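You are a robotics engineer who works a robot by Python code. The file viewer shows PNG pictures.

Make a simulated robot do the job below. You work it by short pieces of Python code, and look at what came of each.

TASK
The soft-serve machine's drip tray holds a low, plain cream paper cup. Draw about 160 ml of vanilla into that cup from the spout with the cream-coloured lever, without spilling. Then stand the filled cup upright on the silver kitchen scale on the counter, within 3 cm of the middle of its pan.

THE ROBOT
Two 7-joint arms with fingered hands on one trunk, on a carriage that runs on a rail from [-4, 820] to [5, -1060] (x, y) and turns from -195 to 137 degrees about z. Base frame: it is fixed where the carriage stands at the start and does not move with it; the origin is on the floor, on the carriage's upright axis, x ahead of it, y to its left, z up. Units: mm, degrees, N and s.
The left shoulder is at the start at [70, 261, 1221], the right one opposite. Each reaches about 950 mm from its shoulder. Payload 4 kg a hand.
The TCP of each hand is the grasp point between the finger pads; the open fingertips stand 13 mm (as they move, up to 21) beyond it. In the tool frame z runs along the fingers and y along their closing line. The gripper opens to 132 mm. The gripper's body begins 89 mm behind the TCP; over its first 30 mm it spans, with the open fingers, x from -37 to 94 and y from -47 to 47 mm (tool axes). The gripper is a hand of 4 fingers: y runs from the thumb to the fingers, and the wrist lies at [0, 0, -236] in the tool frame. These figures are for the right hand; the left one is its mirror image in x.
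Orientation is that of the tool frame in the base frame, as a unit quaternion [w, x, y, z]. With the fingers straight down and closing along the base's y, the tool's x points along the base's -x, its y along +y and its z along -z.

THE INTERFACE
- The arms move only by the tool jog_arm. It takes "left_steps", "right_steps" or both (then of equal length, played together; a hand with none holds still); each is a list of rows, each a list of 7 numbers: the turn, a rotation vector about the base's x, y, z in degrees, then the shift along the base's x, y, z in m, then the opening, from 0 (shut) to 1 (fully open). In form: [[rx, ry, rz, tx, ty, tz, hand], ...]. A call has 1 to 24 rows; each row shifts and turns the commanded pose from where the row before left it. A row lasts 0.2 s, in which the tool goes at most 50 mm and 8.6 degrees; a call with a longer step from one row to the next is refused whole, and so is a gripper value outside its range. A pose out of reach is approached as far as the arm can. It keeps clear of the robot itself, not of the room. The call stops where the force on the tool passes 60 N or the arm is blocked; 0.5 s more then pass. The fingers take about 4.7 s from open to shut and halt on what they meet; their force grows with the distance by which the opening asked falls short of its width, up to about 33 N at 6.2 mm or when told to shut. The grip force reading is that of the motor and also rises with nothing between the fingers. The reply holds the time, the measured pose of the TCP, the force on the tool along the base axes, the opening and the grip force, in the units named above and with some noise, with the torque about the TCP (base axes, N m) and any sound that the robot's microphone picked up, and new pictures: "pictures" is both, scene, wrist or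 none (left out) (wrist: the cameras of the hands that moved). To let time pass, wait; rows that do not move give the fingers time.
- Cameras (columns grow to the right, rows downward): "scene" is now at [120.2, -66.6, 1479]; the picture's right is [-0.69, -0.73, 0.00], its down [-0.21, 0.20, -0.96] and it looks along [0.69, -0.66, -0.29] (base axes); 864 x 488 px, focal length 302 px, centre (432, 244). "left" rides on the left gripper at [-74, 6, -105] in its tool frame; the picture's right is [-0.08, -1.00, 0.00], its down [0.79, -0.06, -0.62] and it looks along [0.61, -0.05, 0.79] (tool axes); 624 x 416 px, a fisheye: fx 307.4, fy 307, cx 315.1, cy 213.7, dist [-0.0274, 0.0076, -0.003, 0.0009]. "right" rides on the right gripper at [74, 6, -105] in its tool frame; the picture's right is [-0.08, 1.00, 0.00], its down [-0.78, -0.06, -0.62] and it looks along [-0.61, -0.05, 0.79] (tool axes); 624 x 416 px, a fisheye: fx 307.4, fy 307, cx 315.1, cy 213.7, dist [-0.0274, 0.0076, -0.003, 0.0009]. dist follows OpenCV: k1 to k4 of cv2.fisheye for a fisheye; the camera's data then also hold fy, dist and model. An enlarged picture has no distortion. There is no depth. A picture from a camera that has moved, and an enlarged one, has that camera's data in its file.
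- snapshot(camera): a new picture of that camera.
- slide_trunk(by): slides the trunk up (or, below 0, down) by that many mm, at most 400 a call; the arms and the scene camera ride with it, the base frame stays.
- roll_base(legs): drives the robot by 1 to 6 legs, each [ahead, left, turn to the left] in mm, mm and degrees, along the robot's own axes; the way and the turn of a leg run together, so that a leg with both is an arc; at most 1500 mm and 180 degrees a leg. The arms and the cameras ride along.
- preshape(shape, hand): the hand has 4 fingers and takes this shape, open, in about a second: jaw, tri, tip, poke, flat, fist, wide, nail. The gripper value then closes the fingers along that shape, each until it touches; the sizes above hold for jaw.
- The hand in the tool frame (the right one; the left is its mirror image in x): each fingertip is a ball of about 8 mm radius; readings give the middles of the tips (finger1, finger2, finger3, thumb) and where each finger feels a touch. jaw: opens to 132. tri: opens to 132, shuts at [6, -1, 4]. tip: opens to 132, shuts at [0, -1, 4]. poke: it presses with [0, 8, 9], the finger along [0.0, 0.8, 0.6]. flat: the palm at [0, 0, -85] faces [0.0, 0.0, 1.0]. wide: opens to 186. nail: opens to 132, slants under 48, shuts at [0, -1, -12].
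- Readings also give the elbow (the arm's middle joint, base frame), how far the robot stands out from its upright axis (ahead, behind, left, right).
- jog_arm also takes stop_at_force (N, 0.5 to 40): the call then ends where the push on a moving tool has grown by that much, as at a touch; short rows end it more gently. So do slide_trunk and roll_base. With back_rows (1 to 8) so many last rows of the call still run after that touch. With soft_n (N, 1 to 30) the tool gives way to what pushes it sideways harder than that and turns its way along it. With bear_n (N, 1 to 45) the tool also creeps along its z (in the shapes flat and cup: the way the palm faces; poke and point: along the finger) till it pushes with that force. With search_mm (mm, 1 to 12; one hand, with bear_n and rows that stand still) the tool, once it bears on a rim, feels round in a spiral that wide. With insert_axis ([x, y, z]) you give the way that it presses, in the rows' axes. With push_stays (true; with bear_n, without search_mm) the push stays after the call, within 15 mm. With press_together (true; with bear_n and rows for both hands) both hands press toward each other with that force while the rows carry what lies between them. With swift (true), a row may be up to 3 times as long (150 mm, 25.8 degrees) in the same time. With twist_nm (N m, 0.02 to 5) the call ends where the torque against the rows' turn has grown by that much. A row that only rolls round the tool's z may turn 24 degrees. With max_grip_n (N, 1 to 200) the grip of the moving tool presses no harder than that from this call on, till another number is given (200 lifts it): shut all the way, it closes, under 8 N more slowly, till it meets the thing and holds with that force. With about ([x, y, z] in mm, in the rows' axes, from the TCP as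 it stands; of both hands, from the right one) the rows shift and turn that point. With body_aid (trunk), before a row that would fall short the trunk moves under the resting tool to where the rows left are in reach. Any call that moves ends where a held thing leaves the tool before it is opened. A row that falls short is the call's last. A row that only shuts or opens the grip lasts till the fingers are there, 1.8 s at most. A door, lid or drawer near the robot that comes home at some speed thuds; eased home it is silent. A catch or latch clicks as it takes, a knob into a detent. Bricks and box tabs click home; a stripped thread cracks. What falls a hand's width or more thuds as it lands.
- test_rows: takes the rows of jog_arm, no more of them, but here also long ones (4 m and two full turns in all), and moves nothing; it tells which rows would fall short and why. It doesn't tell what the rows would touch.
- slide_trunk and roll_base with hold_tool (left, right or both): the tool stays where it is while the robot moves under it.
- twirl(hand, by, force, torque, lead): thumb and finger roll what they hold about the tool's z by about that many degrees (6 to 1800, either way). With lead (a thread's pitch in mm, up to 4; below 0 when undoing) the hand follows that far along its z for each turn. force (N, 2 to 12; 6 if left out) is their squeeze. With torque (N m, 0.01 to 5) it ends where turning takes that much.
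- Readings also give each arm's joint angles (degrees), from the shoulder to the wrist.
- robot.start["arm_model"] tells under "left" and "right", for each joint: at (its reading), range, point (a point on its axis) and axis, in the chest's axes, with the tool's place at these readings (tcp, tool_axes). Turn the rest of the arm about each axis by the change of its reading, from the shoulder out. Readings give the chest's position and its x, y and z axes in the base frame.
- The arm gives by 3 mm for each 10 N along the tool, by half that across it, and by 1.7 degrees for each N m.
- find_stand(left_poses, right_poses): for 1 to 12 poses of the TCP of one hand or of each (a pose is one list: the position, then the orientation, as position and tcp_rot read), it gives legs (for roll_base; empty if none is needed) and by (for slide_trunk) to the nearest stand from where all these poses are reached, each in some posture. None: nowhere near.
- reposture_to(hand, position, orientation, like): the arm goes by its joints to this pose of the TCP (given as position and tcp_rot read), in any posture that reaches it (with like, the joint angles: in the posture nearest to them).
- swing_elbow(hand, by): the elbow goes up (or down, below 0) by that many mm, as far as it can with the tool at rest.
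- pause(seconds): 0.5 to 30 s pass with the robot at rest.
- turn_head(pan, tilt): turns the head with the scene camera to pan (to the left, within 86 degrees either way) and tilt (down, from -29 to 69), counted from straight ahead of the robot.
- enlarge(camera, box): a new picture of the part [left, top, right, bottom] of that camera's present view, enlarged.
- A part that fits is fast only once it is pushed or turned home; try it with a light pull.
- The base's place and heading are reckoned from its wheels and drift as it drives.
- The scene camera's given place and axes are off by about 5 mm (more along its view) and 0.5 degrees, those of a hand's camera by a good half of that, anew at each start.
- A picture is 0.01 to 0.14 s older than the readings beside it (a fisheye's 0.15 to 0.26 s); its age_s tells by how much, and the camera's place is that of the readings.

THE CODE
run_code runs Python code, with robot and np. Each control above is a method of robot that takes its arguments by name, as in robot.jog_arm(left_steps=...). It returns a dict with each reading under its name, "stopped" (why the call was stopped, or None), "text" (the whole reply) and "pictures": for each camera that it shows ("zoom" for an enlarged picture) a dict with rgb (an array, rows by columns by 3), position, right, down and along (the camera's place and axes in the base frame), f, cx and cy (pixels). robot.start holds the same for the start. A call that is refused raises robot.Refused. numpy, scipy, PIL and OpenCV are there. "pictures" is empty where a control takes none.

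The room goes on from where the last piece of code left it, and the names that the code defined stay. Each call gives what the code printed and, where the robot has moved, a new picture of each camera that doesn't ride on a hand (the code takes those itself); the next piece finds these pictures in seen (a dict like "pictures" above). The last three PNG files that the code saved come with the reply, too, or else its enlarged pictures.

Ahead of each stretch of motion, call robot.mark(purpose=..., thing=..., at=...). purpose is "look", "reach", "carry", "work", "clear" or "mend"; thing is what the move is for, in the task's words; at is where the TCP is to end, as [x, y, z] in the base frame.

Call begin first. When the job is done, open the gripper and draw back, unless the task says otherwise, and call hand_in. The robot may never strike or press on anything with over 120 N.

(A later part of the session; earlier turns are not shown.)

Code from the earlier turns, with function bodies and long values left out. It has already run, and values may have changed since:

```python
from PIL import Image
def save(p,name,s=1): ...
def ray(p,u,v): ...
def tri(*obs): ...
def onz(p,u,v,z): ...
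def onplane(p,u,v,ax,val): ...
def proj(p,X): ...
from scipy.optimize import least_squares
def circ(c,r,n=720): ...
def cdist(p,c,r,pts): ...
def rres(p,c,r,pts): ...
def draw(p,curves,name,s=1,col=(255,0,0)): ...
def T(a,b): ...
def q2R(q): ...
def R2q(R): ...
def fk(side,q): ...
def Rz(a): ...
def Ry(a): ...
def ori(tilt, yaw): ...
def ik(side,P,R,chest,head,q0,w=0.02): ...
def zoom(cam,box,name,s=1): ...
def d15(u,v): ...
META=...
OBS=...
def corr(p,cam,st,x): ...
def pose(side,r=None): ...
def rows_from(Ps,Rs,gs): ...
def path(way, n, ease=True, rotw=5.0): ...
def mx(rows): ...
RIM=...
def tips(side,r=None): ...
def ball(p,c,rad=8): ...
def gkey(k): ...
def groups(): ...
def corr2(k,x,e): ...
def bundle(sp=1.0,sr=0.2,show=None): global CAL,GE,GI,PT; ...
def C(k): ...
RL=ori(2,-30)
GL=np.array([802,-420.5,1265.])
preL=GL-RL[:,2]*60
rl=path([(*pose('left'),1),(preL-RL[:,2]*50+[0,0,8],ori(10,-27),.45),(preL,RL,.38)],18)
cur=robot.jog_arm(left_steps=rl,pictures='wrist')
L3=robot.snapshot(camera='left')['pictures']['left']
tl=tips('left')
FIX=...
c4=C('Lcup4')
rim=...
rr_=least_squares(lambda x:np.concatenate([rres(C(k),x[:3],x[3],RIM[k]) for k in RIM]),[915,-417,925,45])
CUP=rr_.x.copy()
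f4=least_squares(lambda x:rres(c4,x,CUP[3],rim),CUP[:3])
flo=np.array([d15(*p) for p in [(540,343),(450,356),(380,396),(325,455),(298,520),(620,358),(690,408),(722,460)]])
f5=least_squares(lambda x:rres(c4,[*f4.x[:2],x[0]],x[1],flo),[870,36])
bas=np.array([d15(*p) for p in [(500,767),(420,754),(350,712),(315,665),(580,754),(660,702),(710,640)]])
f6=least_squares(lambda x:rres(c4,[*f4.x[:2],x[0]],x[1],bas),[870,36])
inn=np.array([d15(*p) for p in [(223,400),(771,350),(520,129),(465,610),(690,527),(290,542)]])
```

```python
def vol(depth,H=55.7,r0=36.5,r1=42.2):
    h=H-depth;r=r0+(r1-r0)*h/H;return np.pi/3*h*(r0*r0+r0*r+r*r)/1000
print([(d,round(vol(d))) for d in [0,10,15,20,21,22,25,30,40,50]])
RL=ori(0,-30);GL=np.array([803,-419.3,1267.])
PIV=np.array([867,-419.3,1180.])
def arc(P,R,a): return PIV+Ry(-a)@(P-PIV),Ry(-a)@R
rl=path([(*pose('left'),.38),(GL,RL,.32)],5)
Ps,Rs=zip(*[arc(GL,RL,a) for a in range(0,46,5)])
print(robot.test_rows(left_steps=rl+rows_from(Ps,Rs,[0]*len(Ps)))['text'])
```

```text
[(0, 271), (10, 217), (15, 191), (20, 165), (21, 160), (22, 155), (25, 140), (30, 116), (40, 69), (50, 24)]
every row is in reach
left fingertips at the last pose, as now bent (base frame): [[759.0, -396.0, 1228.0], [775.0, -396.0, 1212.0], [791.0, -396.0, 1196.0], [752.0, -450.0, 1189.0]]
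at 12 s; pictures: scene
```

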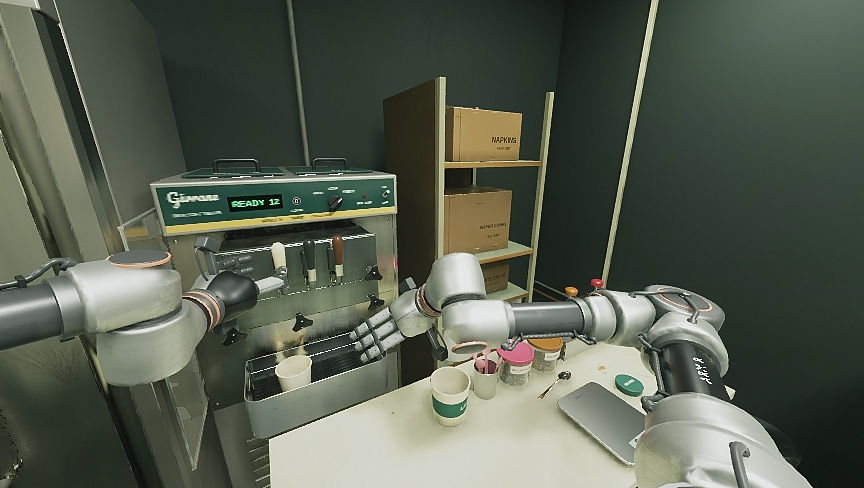

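```python
def brief(r,side):
    print('t',r['time'],r['stopped'],'P',r[side+'_position'],'F',r[side+'_wrist_force'],'M',r[side+'_wrist_torque'],'open',r[side+'_opening'],'grip',r[side+'_finger_force'],{k:v for k,v in r.items() if 'touch' in k or 'sound' in k or 'mean' in k})
robot.mark(purpose='reach',thing='cream-coloured lever',at=GL.tolist())
cur=robot.jog_arm(left_steps=rl+[[0,0,0,0,0,0,0],[0,0,0,0,0,0,0]],max_grip_n=25);print(cur['text'])
L4=robot.snapshot(camera='left')['pictures']['left'];save(L4,'L4.png',2)
R4=robot.snapshot(camera='right')['pictures']['right'];draw(R4,[np.array([[908,-419,930],[908,-419,1070]])],'R4.png',2)
```

```text
time: 15.7
left_position: [807.0, -425.7, 1268.4]
left_tcp_rot: [0.685, 0.184, 0.681, -0.183]
left_wrist_force: [6.4, -9.6, 0.0]
left_mean force: [5.12, -7.31, 0.04]
left_wrist_torque: [0.07, -0.14, 0.09]
left_opening: 9.8
left_finger_force: 25.2
left_shape: jaw
left_fingertips: [[-22.2, 3.9, 1.9], [-0.1, 8.8, 3.8], [22.8, 10.4, 4.2], [0.0, -11.6, 0.9]]
left_touch: [[-21.9, 5.5, -6.2], [0.5, 6.9, -3.7], [23.9, 8.9, -0.7], [0.3, -9.3, -6.9]]
left_joint angles: [103.3, -3.4, -93.0, 59.9, -157.6, 18.8, -9.7]
left_elbow: [364.5, -67.5, 1302.7]
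right_position: [650.4, -601.5, 1129.0]
right_tcp_rot: [0.393, -0.144, 0.906, 0.064]
right_wrist_force: [-1.4, 0.4, 0.4]
right_mean force: [-0.05, -0.37, 0.08]
right_wrist_torque: [-0.01, 0.03, 0.02]
right_opening: 132.1
right_finger_force: 0.0
right_shape: jaw
right_fingertips: [[22.7, 73.7, 4.8], [0.3, 73.6, 5.0], [-23.3, 74.0, 5.5], [0.1, -75.0, 4.0]]
right_joint angles: [89.5, 81.2, -83.3, 139.3, 54.7, -68.1, -28.6]
right_elbow: [309.4, -942.7, 1222.3]
left joints allow a turn about the tool's z of: [180.0, -190.0]
trunk travel left (down, up): [-699.0, 241.0]
robot x, y, heading: [1.1, -377.9, 14.6]
stands out: [792.0, 339.0, 1395.0, 894.0]
chest position: [3.3, -380.6, 1220.9]
chest axes: [[0.9676, 0.2523, -0.0009], [-0.2523, 0.9676, 0.002], [0.0013, -0.0017, 1.0]]
head pan, tilt: [-43.5, 16.9]
at 16 s; pictures: scene, L4.png, R4.png
```

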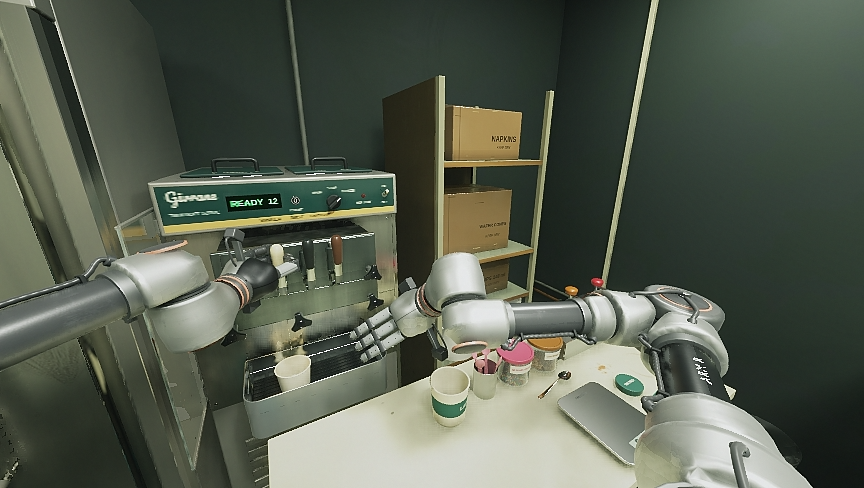

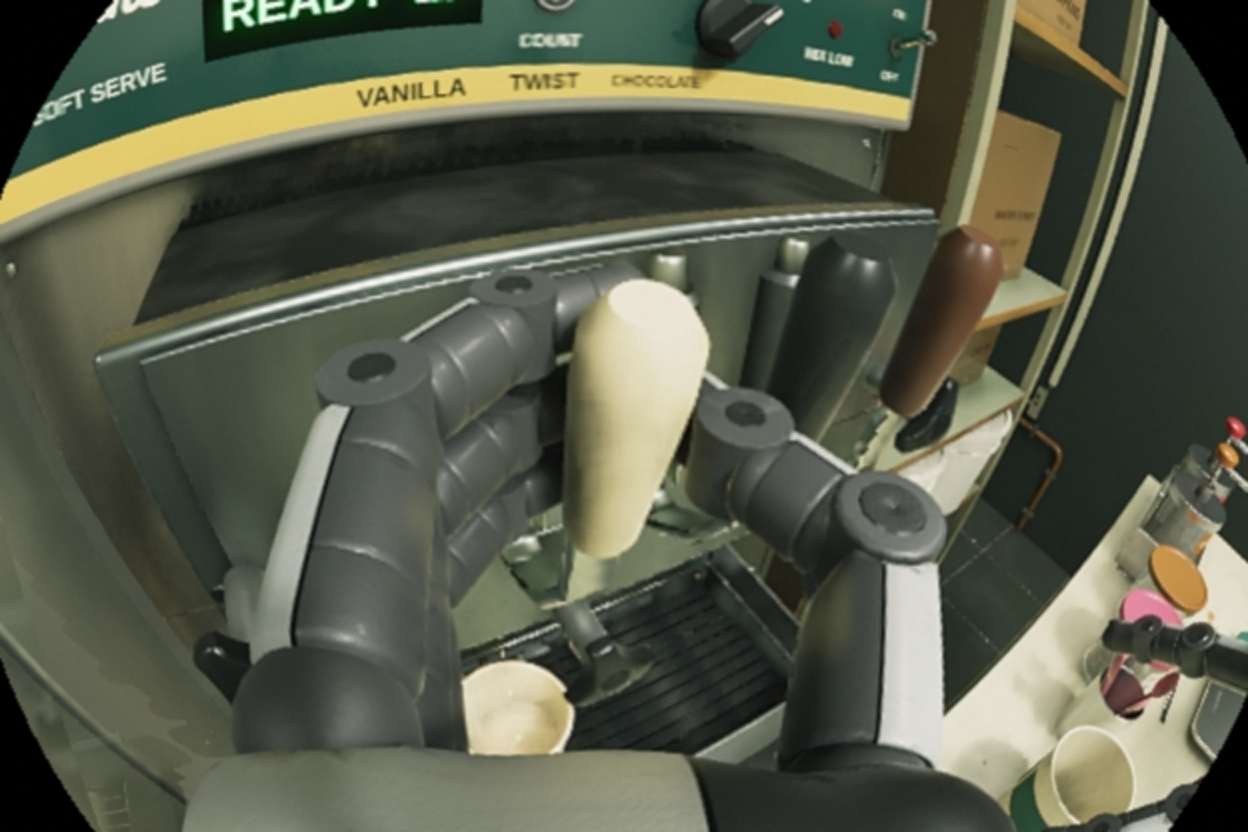

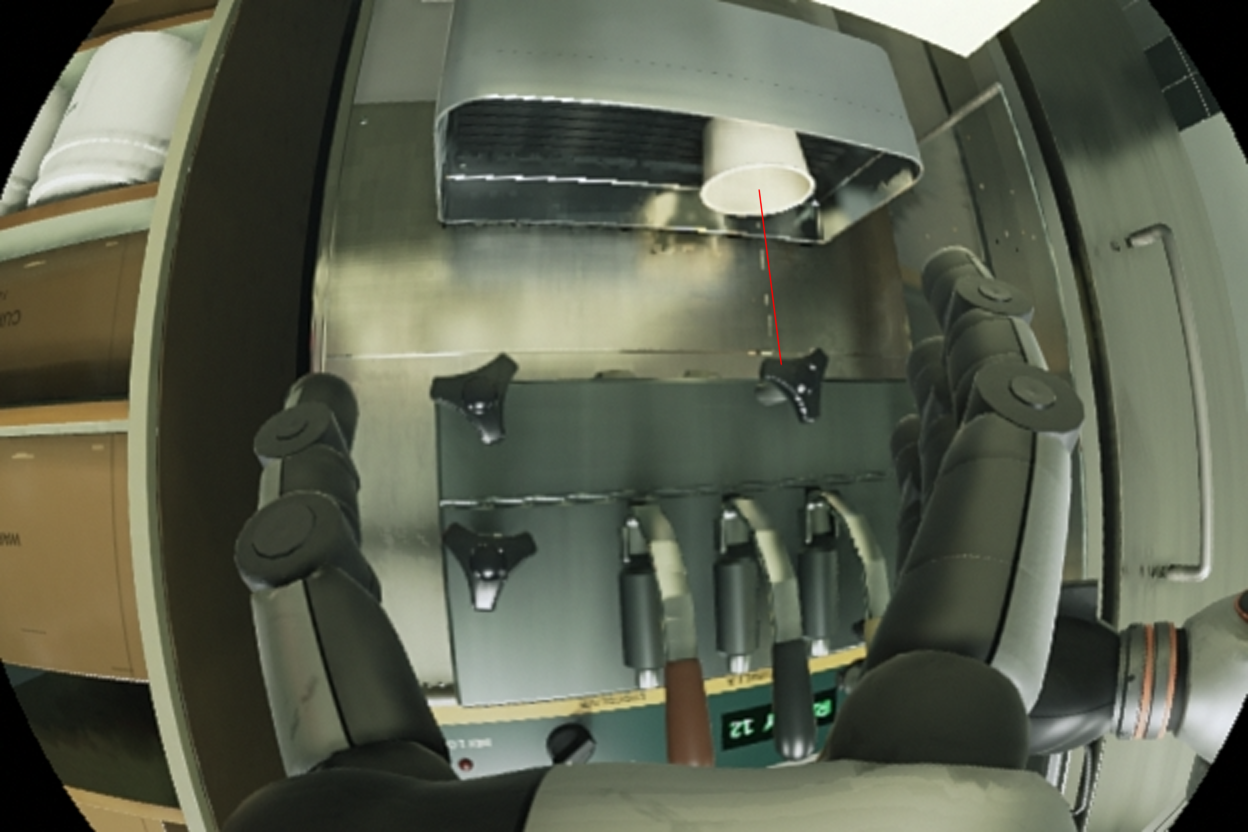

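```python
import time
t0=time.time()
a1=robot.enlarge(camera='left',box=[222,315,302,390]);print(a1['text'],time.time()-t0)
a2=robot.enlarge(camera='right',box=[320,55,450,200]);print(time.time()-t0)
a3=robot.enlarge(camera='scene',box=[255,320,335,400]);print(time.time()-t0)
cur=robot.pause(seconds=0.5);brief(cur,'left');print(cur['left_fingertips'],cur.get('left_touch'))
save(a1['pictures']['zoom'],'a.png');save(a2['pictures']['zoom'],'b.png');save(a3['pictures']['zoom'],'c.png')
```

```text
6.02 times; it has an f, cx and cy of its own 14.284684658050537
16.3754243850708
17.835598945617676
t 21.1 None P [808.7, -426.5, 1267.6] F [7.1, -10.4, 0.0] M [0.12, -0.22, 0.07] open 8.5 grip 24.8 {'left_mean force': [7.37, -10.15, 0.39], 'left_touch': [[-21.3, 4.8, -7.7], [1.7, 7.1, -4.1], [23.9, 8.2, -2.6], [-0.5, -8.4, -6.8]], 'right_mean force': [-0.1, -0.18, -0.13]}
[[-23.2, 2.6, 3.4], [0.9, 6.8, 3.3], [23.0, 10.6, 3.3], [-0.2, -11.3, 2.5]] [[-21.3, 4.8, -7.7], [1.7, 7.1, -4.1], [23.9, 8.2, -2.6], [-0.5, -8.4, -6.8]]
at 21 s; pictures: scene, a.png, b.png, c.png
```

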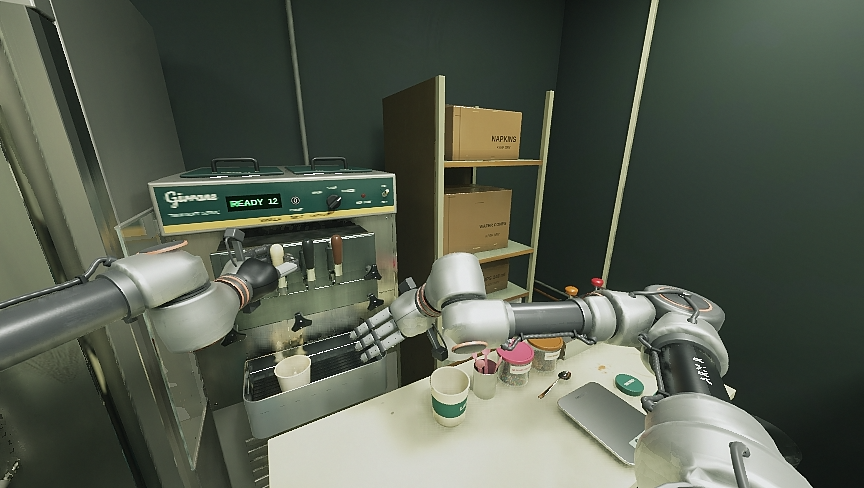

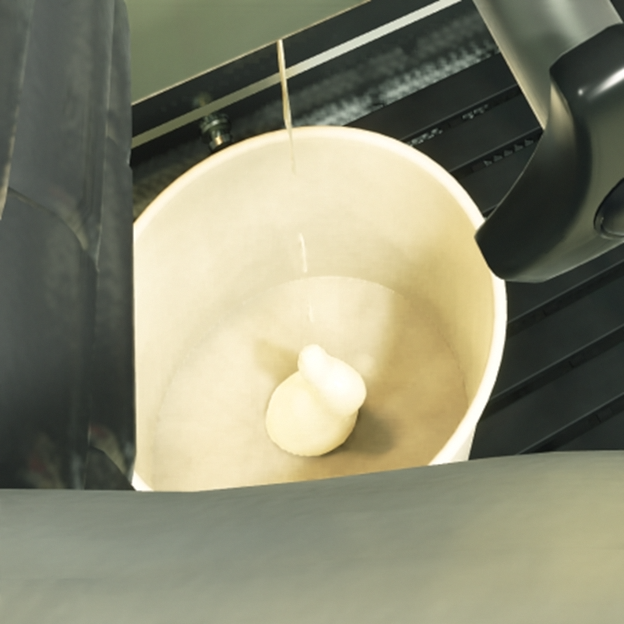

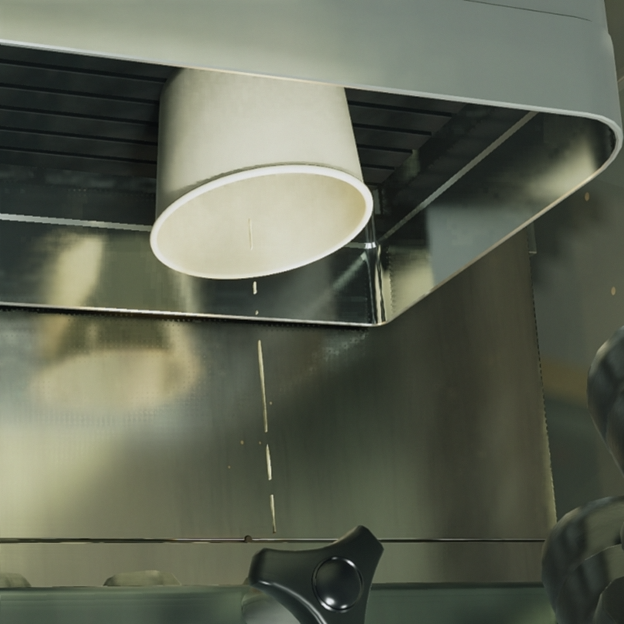

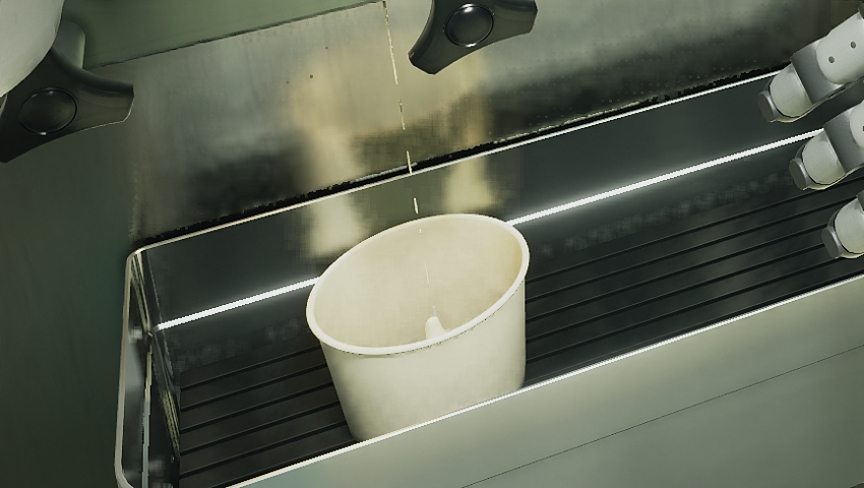

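```python
SP=np.array([910,-420.]);Z0=1072.
def stream(p,zs=(1050,1040,1030,1020,1010,1000,990)):
    g=p['rgb'].astype(float).mean(2);out=[]
    for z in zs:
        u,v=proj(p,[SP[0],SP[1],z])[0];u=int(u);v=int(v)
        if v<6 or v>g.shape[0]-7: continue
        lo=max(u-70,0);pr=g[v-4:v+5,lo:u+50].mean(0);n=len(pr)
        bg=np.interp(np.arange(n),[5,n-6],[np.median(pr[:10]),np.median(pr[-10:])]);d=pr-bg;i=int(d.argmax())
        if d[i]<35: out.append((z,0.,0.));continue
        m=np.where(d>d[i]*.3)[0];h=np.median(d[m])*.5
        l=i
        while l>0 and d[l]>h:l-=1
        r=i
        while r<n-1 and d[r]>h:r+=1
        ul=lo+l+(h-d[l])/(d[l+1]-d[l]+1e-9);ur=lo+r-(h-d[r])/(d[r-1]-d[r]+1e-9)
        w=np.linalg.norm(np.cross(ray(p,ul,v)[1],ray(p,ur,v)[1]))*np.linalg.norm(np.array([*SP,z])-p['position'])
        out.append((z,round(float(w),2),round(float(np.pi/4*w*w*np.sqrt(2*9810*(Z0-z))/1000),1)))
    return out
LOG=[]
LA=0.
def lever_rows(a,n):
    global LA
    Ps,Rs=zip(*[arc(GL,RL,x) for x in np.linspace(LA,a,n+1)]);LA=a
    return rows_from(Ps,Rs,[0]*(n+1))
def look(t):
    e={'t':t}
    e['R']=robot.enlarge(camera='right',box=[330,75,435,180])['pictures']['zoom']
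    e['L']=robot.enlarge(camera='left',box=[222,310,302,385])['pictures']['zoom']
    e['S']=robot.enlarge(camera='scene',box=[258,338,330,398])['pictures']['zoom']
    LOG.append(e);return e
def show(e):
    for k in 'RLS': Image.fromarray(e[k]['rgb']).save(k+'.png',compress_level=1)
LOG.append({'t':20.,'L':a1['pictures']['zoom'],'R':a2['pictures']['zoom'],'S':a3['pictures']['zoom']})
print(a1.keys(),stream(LOG[0]['R']))
robot.mark(purpose='work',thing='cream-coloured lever',at=arc(GL,RL,3.5)[0].tolist())
cur=robot.jog_arm(left_steps=lever_rows(3.5,3));brief(cur,'left')
e=look(cur['time']);st=stream(e['R']);print(st)
if np.median([s_[2] for s_ in st])>14:
    cur=robot.jog_arm(left_steps=lever_rows(1.0,1));brief(cur,'left')
show(e)
```

```text
dict_keys(['stopped', 'text', '6.02 times; it has an f, cx and cy of its own', 'pictures']) [(1050, 0.96, 0.5), (1040, 0.0, 0.0), (1030, 1.31, 1.2), (1020, 0.0, 0.0), (1010, 1.21, 1.3), (1000, 1.22, 1.4), (990, 1.36, 1.8)]
t 22.4 None P [803.1, -426.7, 1264.2] F [8.1, -8.4, 0.8] M [0.12, -0.26, 0.1] open 6.5 grip 25.2 {'left_touch': [[-22.7, 5.5, -6.7], [1.4, 5.7, -3.6], [24.1, 8.5, -1.9], [-0.4, -9.8, -8.2]]}
[(1050, 2.53, 3.3), (1040, 2.9, 5.2), (1030, 2.81, 5.6), (1020, 2.31, 4.2), (1010, 2.61, 5.9), (1000, 0.0, 0.0), (990, 0.0, 0.0)]
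at 23 s; pictures: scene, R.png, L.png, S.png
```

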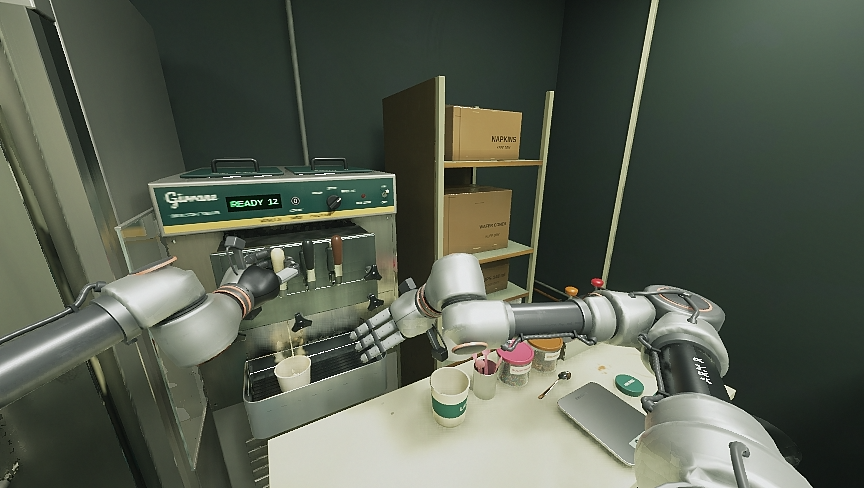

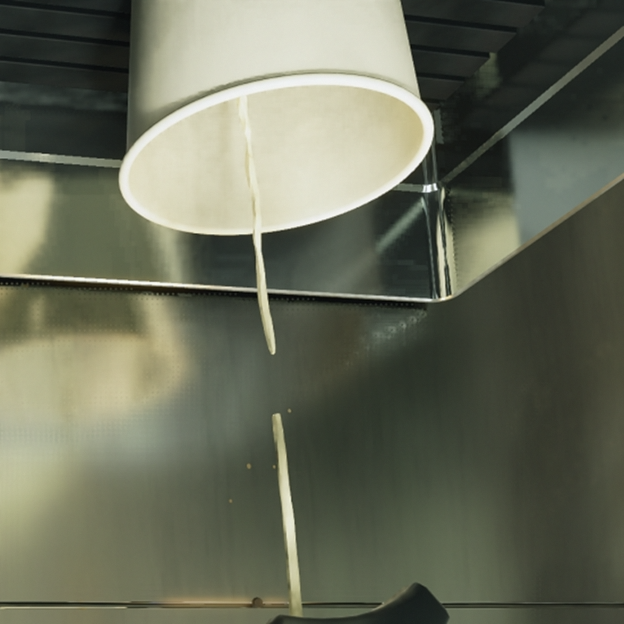

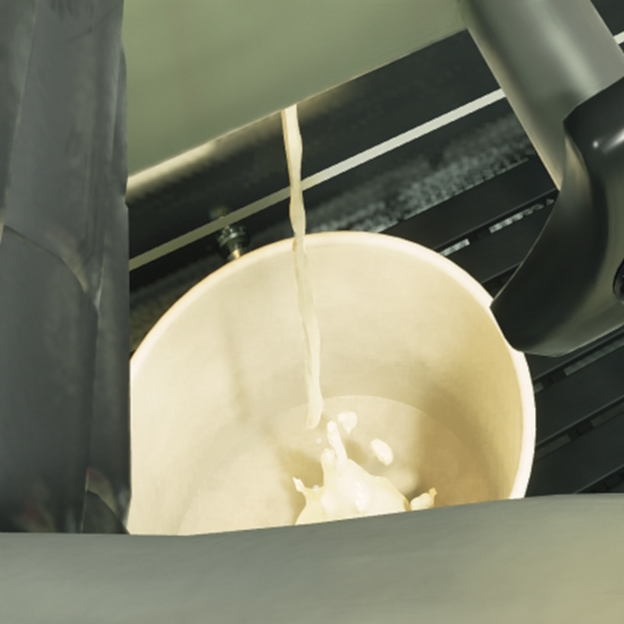

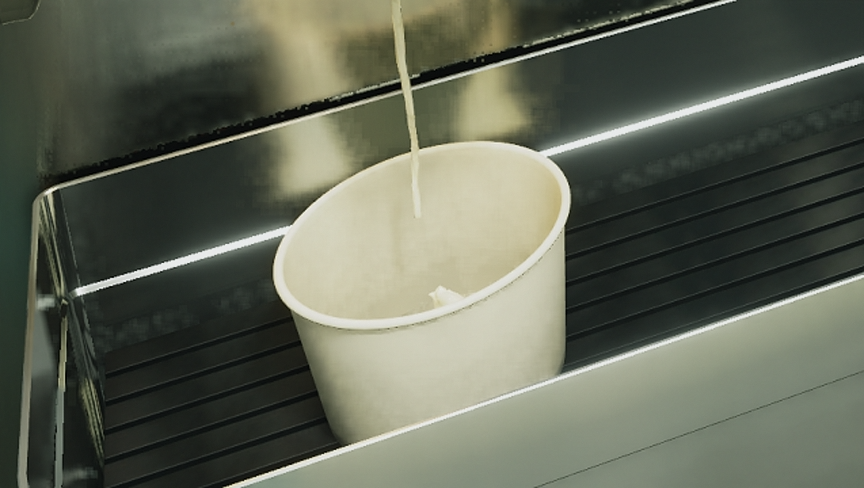

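```python
cur=robot.pause(seconds=4);brief(cur,'left');print(cur['left_fingertips'])
e=look(cur['time']);st=stream(e['R']);print(st)
if np.median([s_[2] for s_ in st])>14:
    cur=robot.jog_arm(left_steps=lever_rows(1.0,1));brief(cur,'left')
show(e)
```

```text
t 30.7 None P [803.2, -426.7, 1264.3] F [8.1, -10.0, -0.5] M [0.11, -0.23, 0.1] open 5.9 grip 25.2 {'left_mean force': [7.9, -9.95, 0.02], 'left_touch': [[-21.9, 4.7, -7.2], [0.7, 6.0, -3.5], [24.1, 8.6, -1.9], [0.5, -10.1, -8.1]], 'right_mean force': [-0.09, 0.13, 0.0]}
[[-23.6, 1.9, 3.7], [0.3, 5.3, 2.6], [23.4, 9.0, 3.5], [-0.2, -11.3, 2.5]]
[(1050, 2.18, 2.5), (1040, 2.96, 5.5), (1030, 2.67, 5.1), (1020, 2.74, 5.9), (1010, 2.53, 5.6), (1000, 2.62, 6.4), (990, 2.6, 6.8)]
at 31 s; pictures: scene, R.png, L.png, S.png
```

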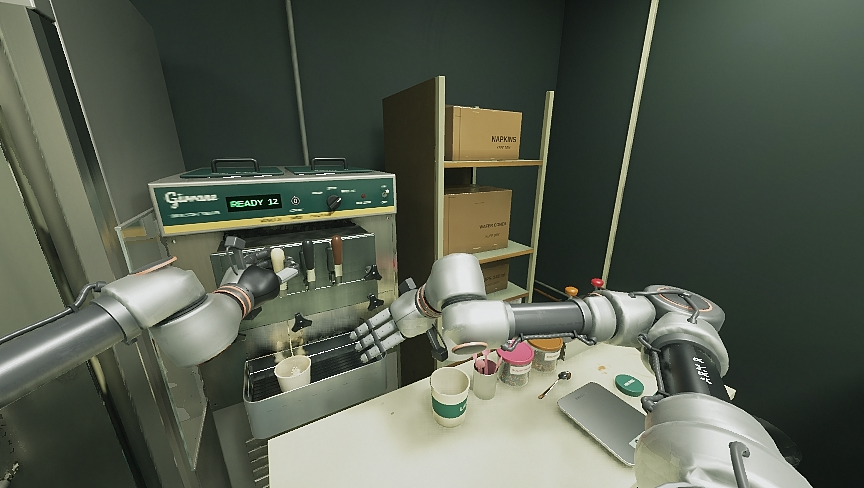

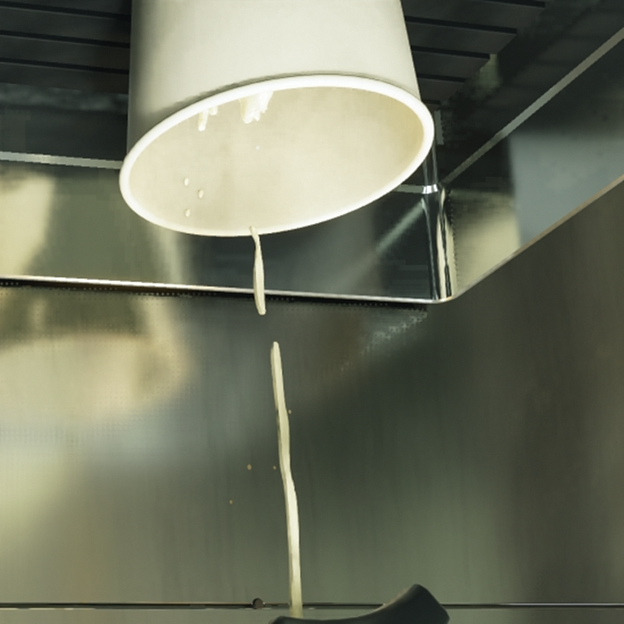

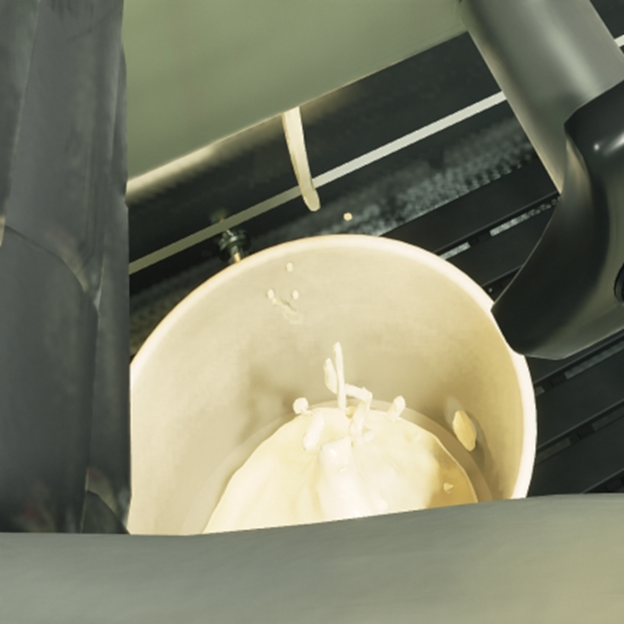

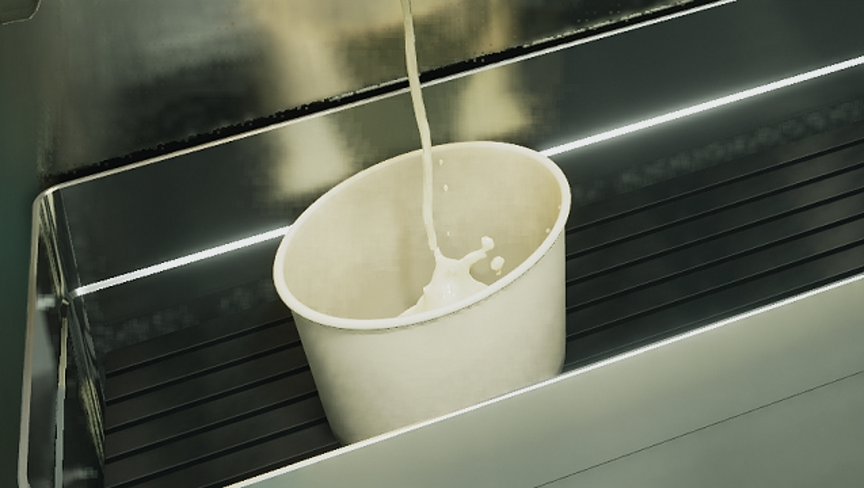

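```python
e=LOG[-1]
def cupfit(p,pts):
    return least_squares(lambda x:np.r_[rres(p,x,45.4,pts),(x[2]-927)*.15],CUP[:3]).x
cL=cupfit(e['L'],[(537,430),(340,235),(200,286),(135,362),(450,262),(527,492),(260,249),(490,303)])
cS=cupfit(e['S'],[(273,268),(571,198),(480,142),(362,330),(345,180),(500,291),(297,314),(545,155)])
print(cL,cS)
zf=cL[2]-55.7
for uv in [(203,532),(235,477),(275,432),(435,437),(470,480),(478,502)]:
    X=onz(e['L'],*uv,zf);print(X,np.hypot(*(X-cL)[:2]).round(1))
print('floor edge',[np.hypot(*(onz(e['L'],*uv,zf)-cL)[:2]).round(1) for uv in [(195,505),(260,425),(350,400),(440,425),(492,498)]])
def heap(c,depth_edge,r_edge,depth_top,off=(0,-3),n=6,pw=1):
    return [circ([c[0]+off[0]*t,c[1]+off[1]*t,c[2]-depth_edge+(depth_edge-depth_top)*(1-(1-t)**pw)],max(r_edge*(1-t),.3),80) for t in np.linspace(0,1,n)]
draw(e['L'],[circ(cL,45.4,80)]+heap(cL,55.7,33,30),'L.png',1.5)
draw(e['S'],[circ(cS,45.4,80)]+heap(cS,55.7,33,30),'S.png',1.5)
```

```text
[ 912.98531838 -418.85624149  922.8402451 ] [ 911.44819733 -415.28063718  928.85794014]
[ 933.8 -394.9  867.1] 31.7
[ 941.8 -405.2  867.1] 31.9
[ 947.1 -416.9  867.1] 34.2
[ 927.7 -449.7  867.1] 34.2
[ 914.8 -452.8  867.1] 34.0
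[ 909.4 -452.4  867.1] 33.7
floor edge [np.float64(36.1), np.float64(37.7), np.float64(36.5), np.float64(36.9), np.float64(37.0)]
at 31 s; pictures: L.png, S.png
```

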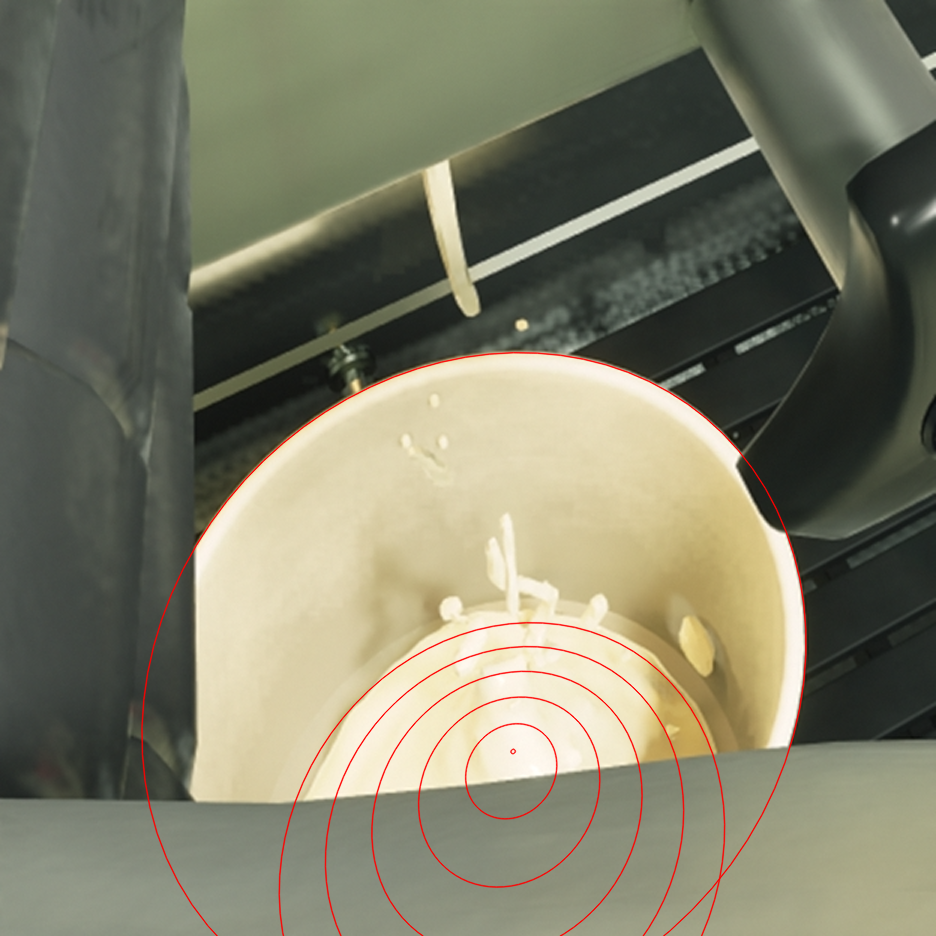

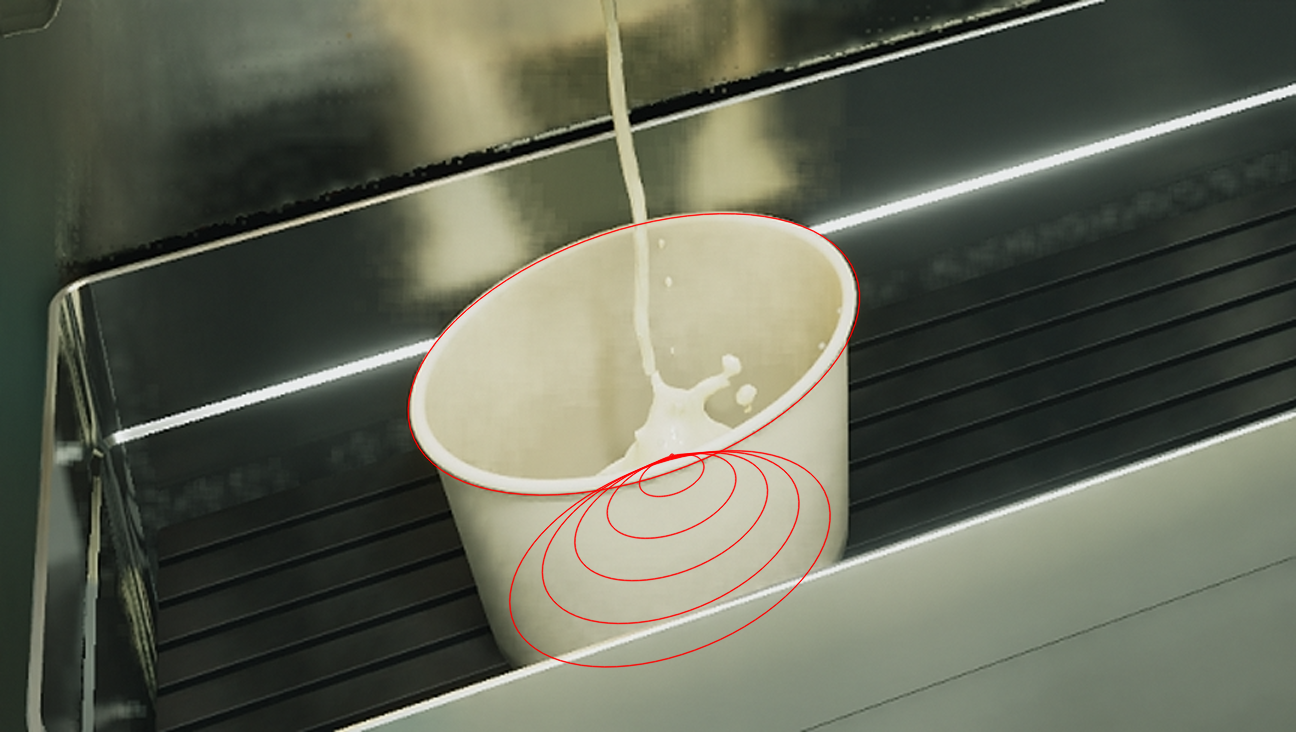

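```python
cur=robot.pause(seconds=3);brief(cur,'left');print(cur['left_fingertips'])
e=look(cur['time']);st=stream(e['R']);print(st)
show(e)
```

```text
t 38.1 None P [803.3, -426.6, 1264.3] F [8.4, -10.0, -1.1] M [0.16, -0.25, 0.11] open 5.9 grip 25.1 {'left_mean force': [8.07, -9.98, 0.03], 'left_touch': [[-20.7, 5.3, -7.0], [1.1, 6.6, -4.5], [23.8, 8.4, -2.3], [0.1, -9.5, -6.9]], 'right_mean force': [0.0, 0.13, 0.02]}
[[-23.6, 1.9, 3.7], [0.3, 5.3, 2.6], [23.4, 9.0, 3.5], [-0.2, -11.3, 2.5]]
[(1050, 2.55, 3.4), (1040, 2.68, 4.5), (1030, 2.46, 4.3), (1020, 1.98, 3.1), (1010, 0.0, 0.0), (1000, 2.74, 7.0), (990, 2.39, 5.7)]
at 39 s; pictures: scene, R.png, L.png, S.png
```

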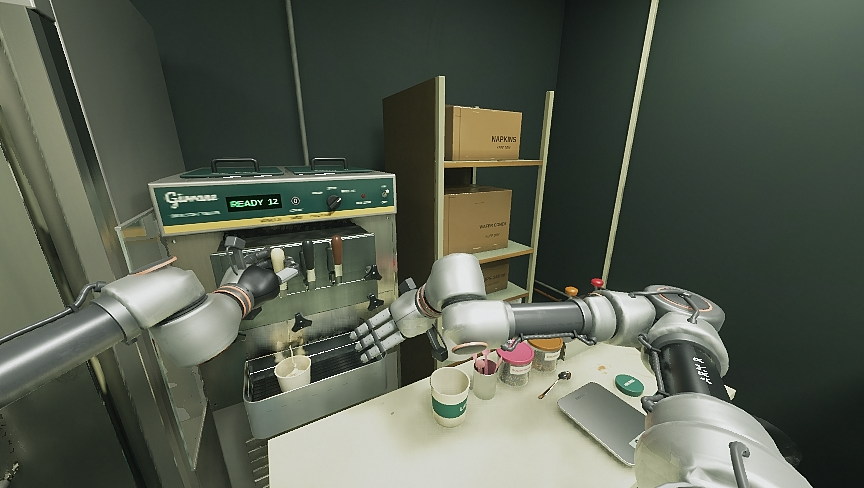

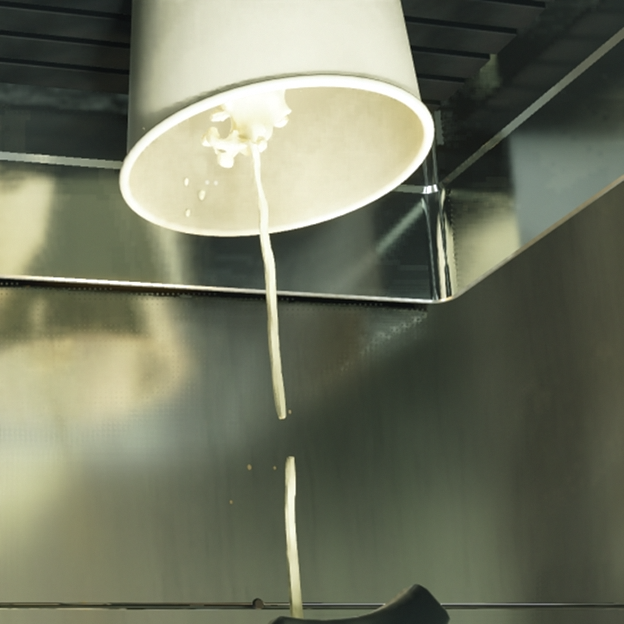

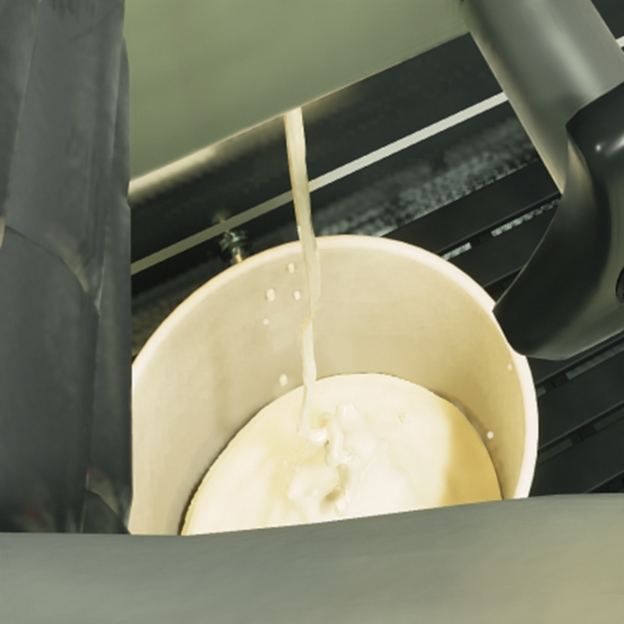

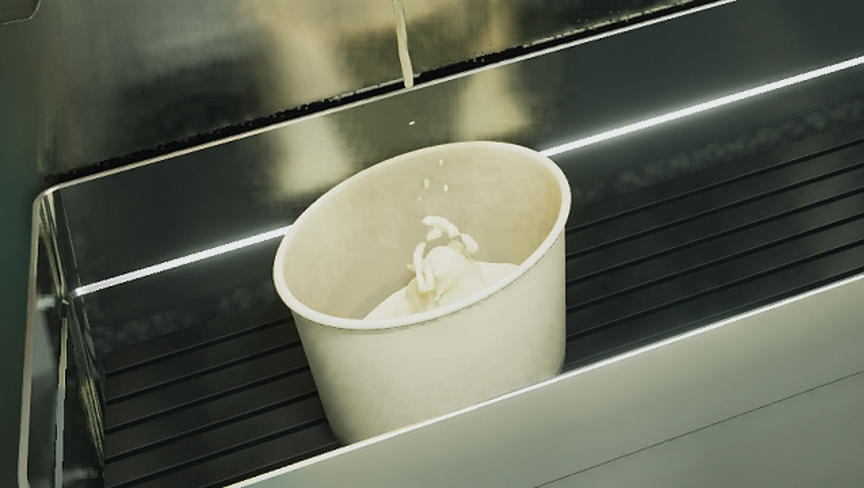

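```python
from scipy.optimize import brentq
def wall_depth(p,c,uv,gap=0):
    o,d=ray(p,*uv)
    def f(dep):
        X=o+d*(c[2]-dep-o[2])/d[2];return np.hypot(*(X-c)[:2])-(42.2-5.7*dep/55.7-gap)
    ds=np.linspace(-5,80,171);fs=np.array([f(x) for x in ds]);i=np.where((fs[:-1]<0)&(fs[1:]>=0))[0]
    return round(brentq(f,ds[i[-1]],ds[i[-1]+1]),1) if len(i) else None
def axis_depth(p,c,uv):
    o,d=ray(p,*uv);t=((c[:2]-o[:2])@d[:2])/(d[:2]@d[:2]);return round(float(c[2]-(o+d*t)[2]),1)
def hvol(de,dt,k=1/3):
    r=42.2-5.7*de/55.7;return vol(de)+k*np.pi*r*r*(de-dt)/1000
e=LOG[-1]
cL=cupfit(e['L'],[(538,430),(341,235),(201,286),(136,362),(451,262),(528,492),(261,249),(491,303)])
cS=cupfit(e['S'],[(273,268),(571,198),(480,142),(362,330),(345,180),(500,291),(297,314),(545,155)])
cR=cupfit(e['R'],[(120,182),(435,125),(330,75),(215,236),(200,101),(350,201),(145,222),(410,90)])
print(cL,cS,cR)
for g in (0,1): print([wall_depth(e['L'],cL,uv,g) for uv in [(187,520),(212,465),(265,407),(355,374),(420,387),(470,424),(497,480)]])
print([wall_depth(e['S'],cS,uv) for uv in [(366,318),(400,290),(490,263),(517,265)]])
print(axis_depth(e['S'],cS,(440,247)),axis_depth(e['R'],cR,(255,140)))
print(hvol(46,14,.3))
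draw(e['S'],[circ(cS,45.4,80)]+heap(cS,46,37,18),'S.png',1.5)
```

```text
[ 913.20924687 -418.83035162  922.91211106] [ 911.54819732 -415.28063719  928.85794014] [ 912.43070223 -418.11451166  929.68584985]
[55.6, 52.0, 48.3, 45.7, 45.0, 43.7, 44.5]
[53.1, 50.1, 46.7, 44.1, 43.2, 41.1, 39.7]
[48.4, 45.9, 44.1, 43.8]
7.8 7.4
84.10720702341763
at 39 s; pictures: S.png
```

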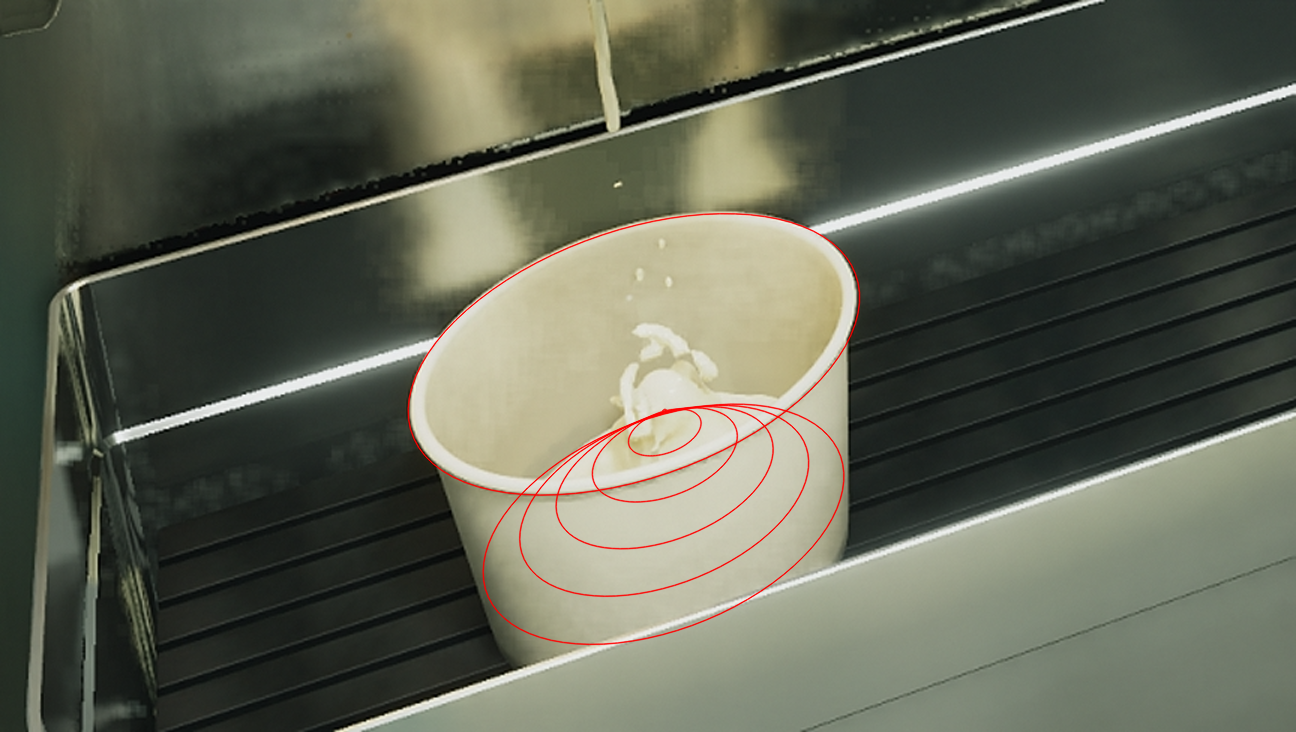

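```python
cur=robot.pause(seconds=4.5);brief(cur,'left');print(cur['left_fingertips'])
e=look(cur['time']);st=stream(e['R']);print(st)
show(e)
```

```text
t 47.0 None P [803.4, -426.5, 1264.2] F [8.3, -9.5, 0.4] M [0.16, -0.21, 0.09] open 5.4 grip 25.6 {'left_mean force': [8.33, -9.9, -0.07], 'left_touch': [[-20.8, 4.3, -7.0], [1.6, 6.1, -4.0], [24.4, 7.7, -2.1], [-0.5, -10.4, -7.6]], 'right_mean force': [-0.08, 0.18, 0.06]}
[[-23.6, 1.9, 3.7], [0.3, 5.3, 2.6], [23.4, 9.0, 3.5], [0.7, -10.3, 3.5]]
[(1050, 2.24, 2.6), (1040, 2.92, 5.3), (1030, 2.57, 4.7), (1020, 2.74, 6.0), (1010, 2.39, 5.0), (1000, 1.54, 2.2), (990, 0.0, 0.0)]
at 48 s; pictures: scene, R.png, L.png, S.png
```

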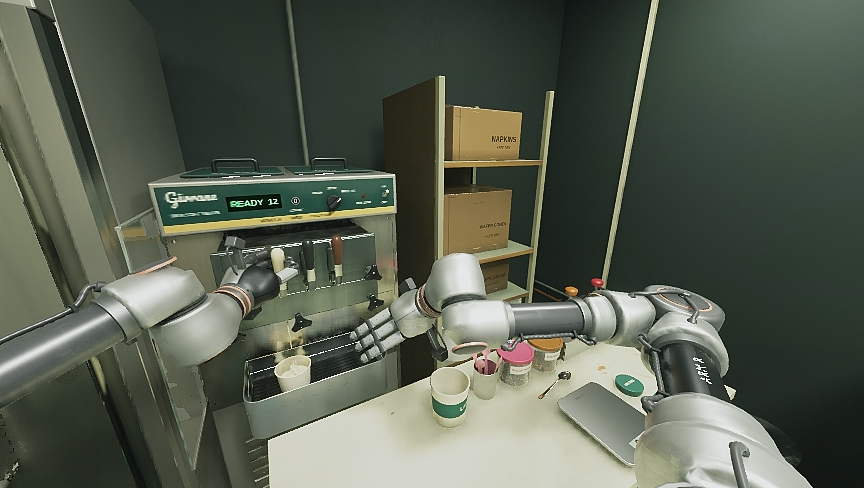

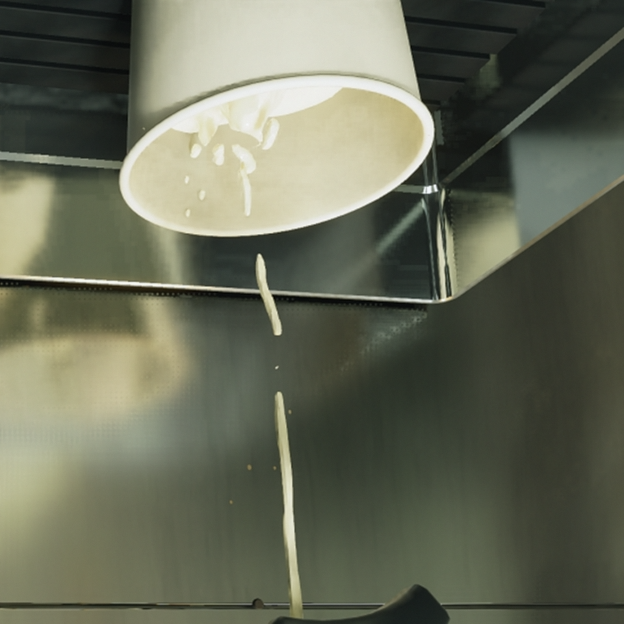

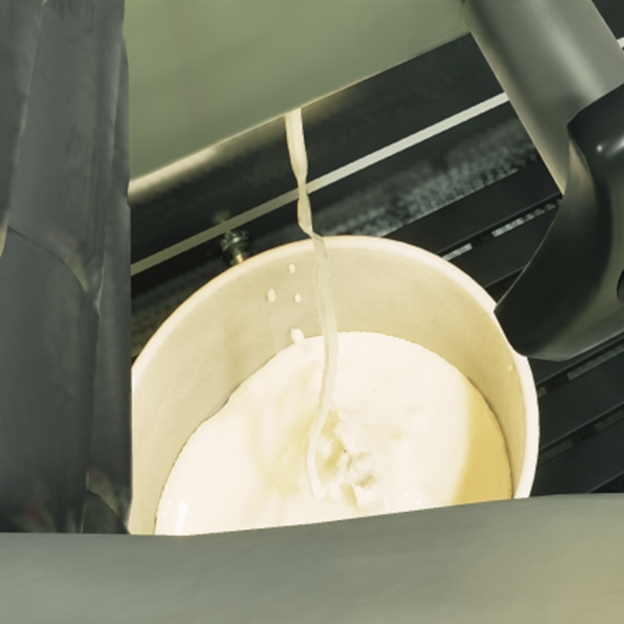

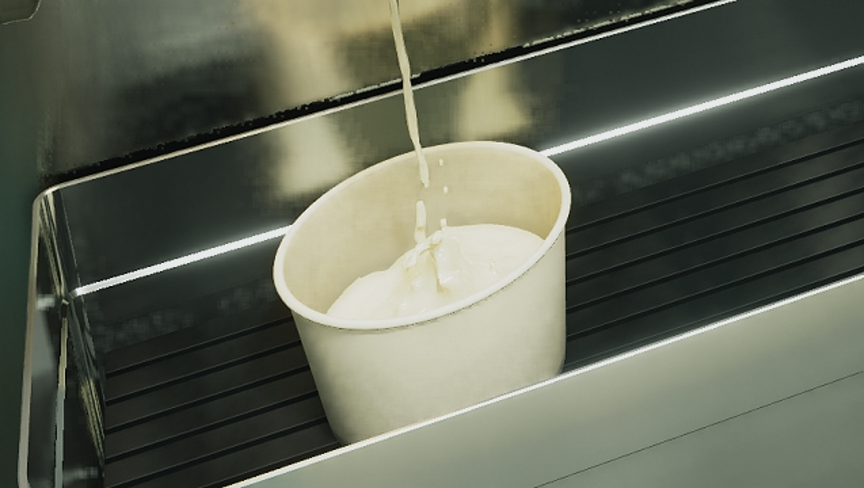

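```python
e=LOG[-1]
cL=cupfit(e['L'],[(539,431),(342,236),(202,287),(137,363),(452,263),(529,493),(262,250),(492,304)])
cS=cupfit(e['S'],[(273,268),(571,198),(480,142),(362,330),(345,180),(500,291),(297,314),(545,155)])
cR=cupfit(e['R'],[(120,182),(435,125),(330,75),(215,236),(200,101),(350,201),(145,222),(410,90)])
print([wall_depth(e['L'],cL,uv) for uv in [(157,520),(175,462),(200,425),(240,385),(295,345),(360,332),(430,351),(485,402),(511,480)]])
print([wall_depth(e['S'],cS,uv) for uv in [(329,311),(358,279),(390,267),(455,227),(490,224),(520,229),(543,239)]])
print([wall_depth(e['R'],cR,uv) for uv in [(172,129),(195,133),(290,113),(320,103),(340,90)]])
print(axis_depth(e['S'],cS,(435,238)),axis_depth(e['R'],cR,(245,135)))
print(vol(33),hvol(33,14,.33),hvol(33,18,.33),hvol(33,8,.2))
im=e['L']['rgb'].astype(float);save(np.clip((im-190)*4,0,255).astype(np.uint8),'L.png',1.5)
im=e['S']['rgb'][120:360,250:600].astype(float);save(np.clip((im-160)*3,0,255).astype(np.uint8),'S.png',3)
im=e['R']['rgb'][50:260,100:450].astype(float);save(np.clip((im-170)*3,0,255).astype(np.uint8)[::-1,::-1].copy(),'R.png',3)
```

```text
[36.7, 34.9, 35.2, 34.7, 30.9, 29.5, 29.4, 28.9, 27.9]
[34.8, 33.4, 36.0, 29.2, 29.0, 29.4, 29.4]
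[29.4, 29.7, 33.4, 33.2, 34.2]
3.9 9.4
101.18319667007637 130.87216835640697 124.6218585277058 124.85861268788388
at 48 s; pictures: L.png, S.png, R.png
```

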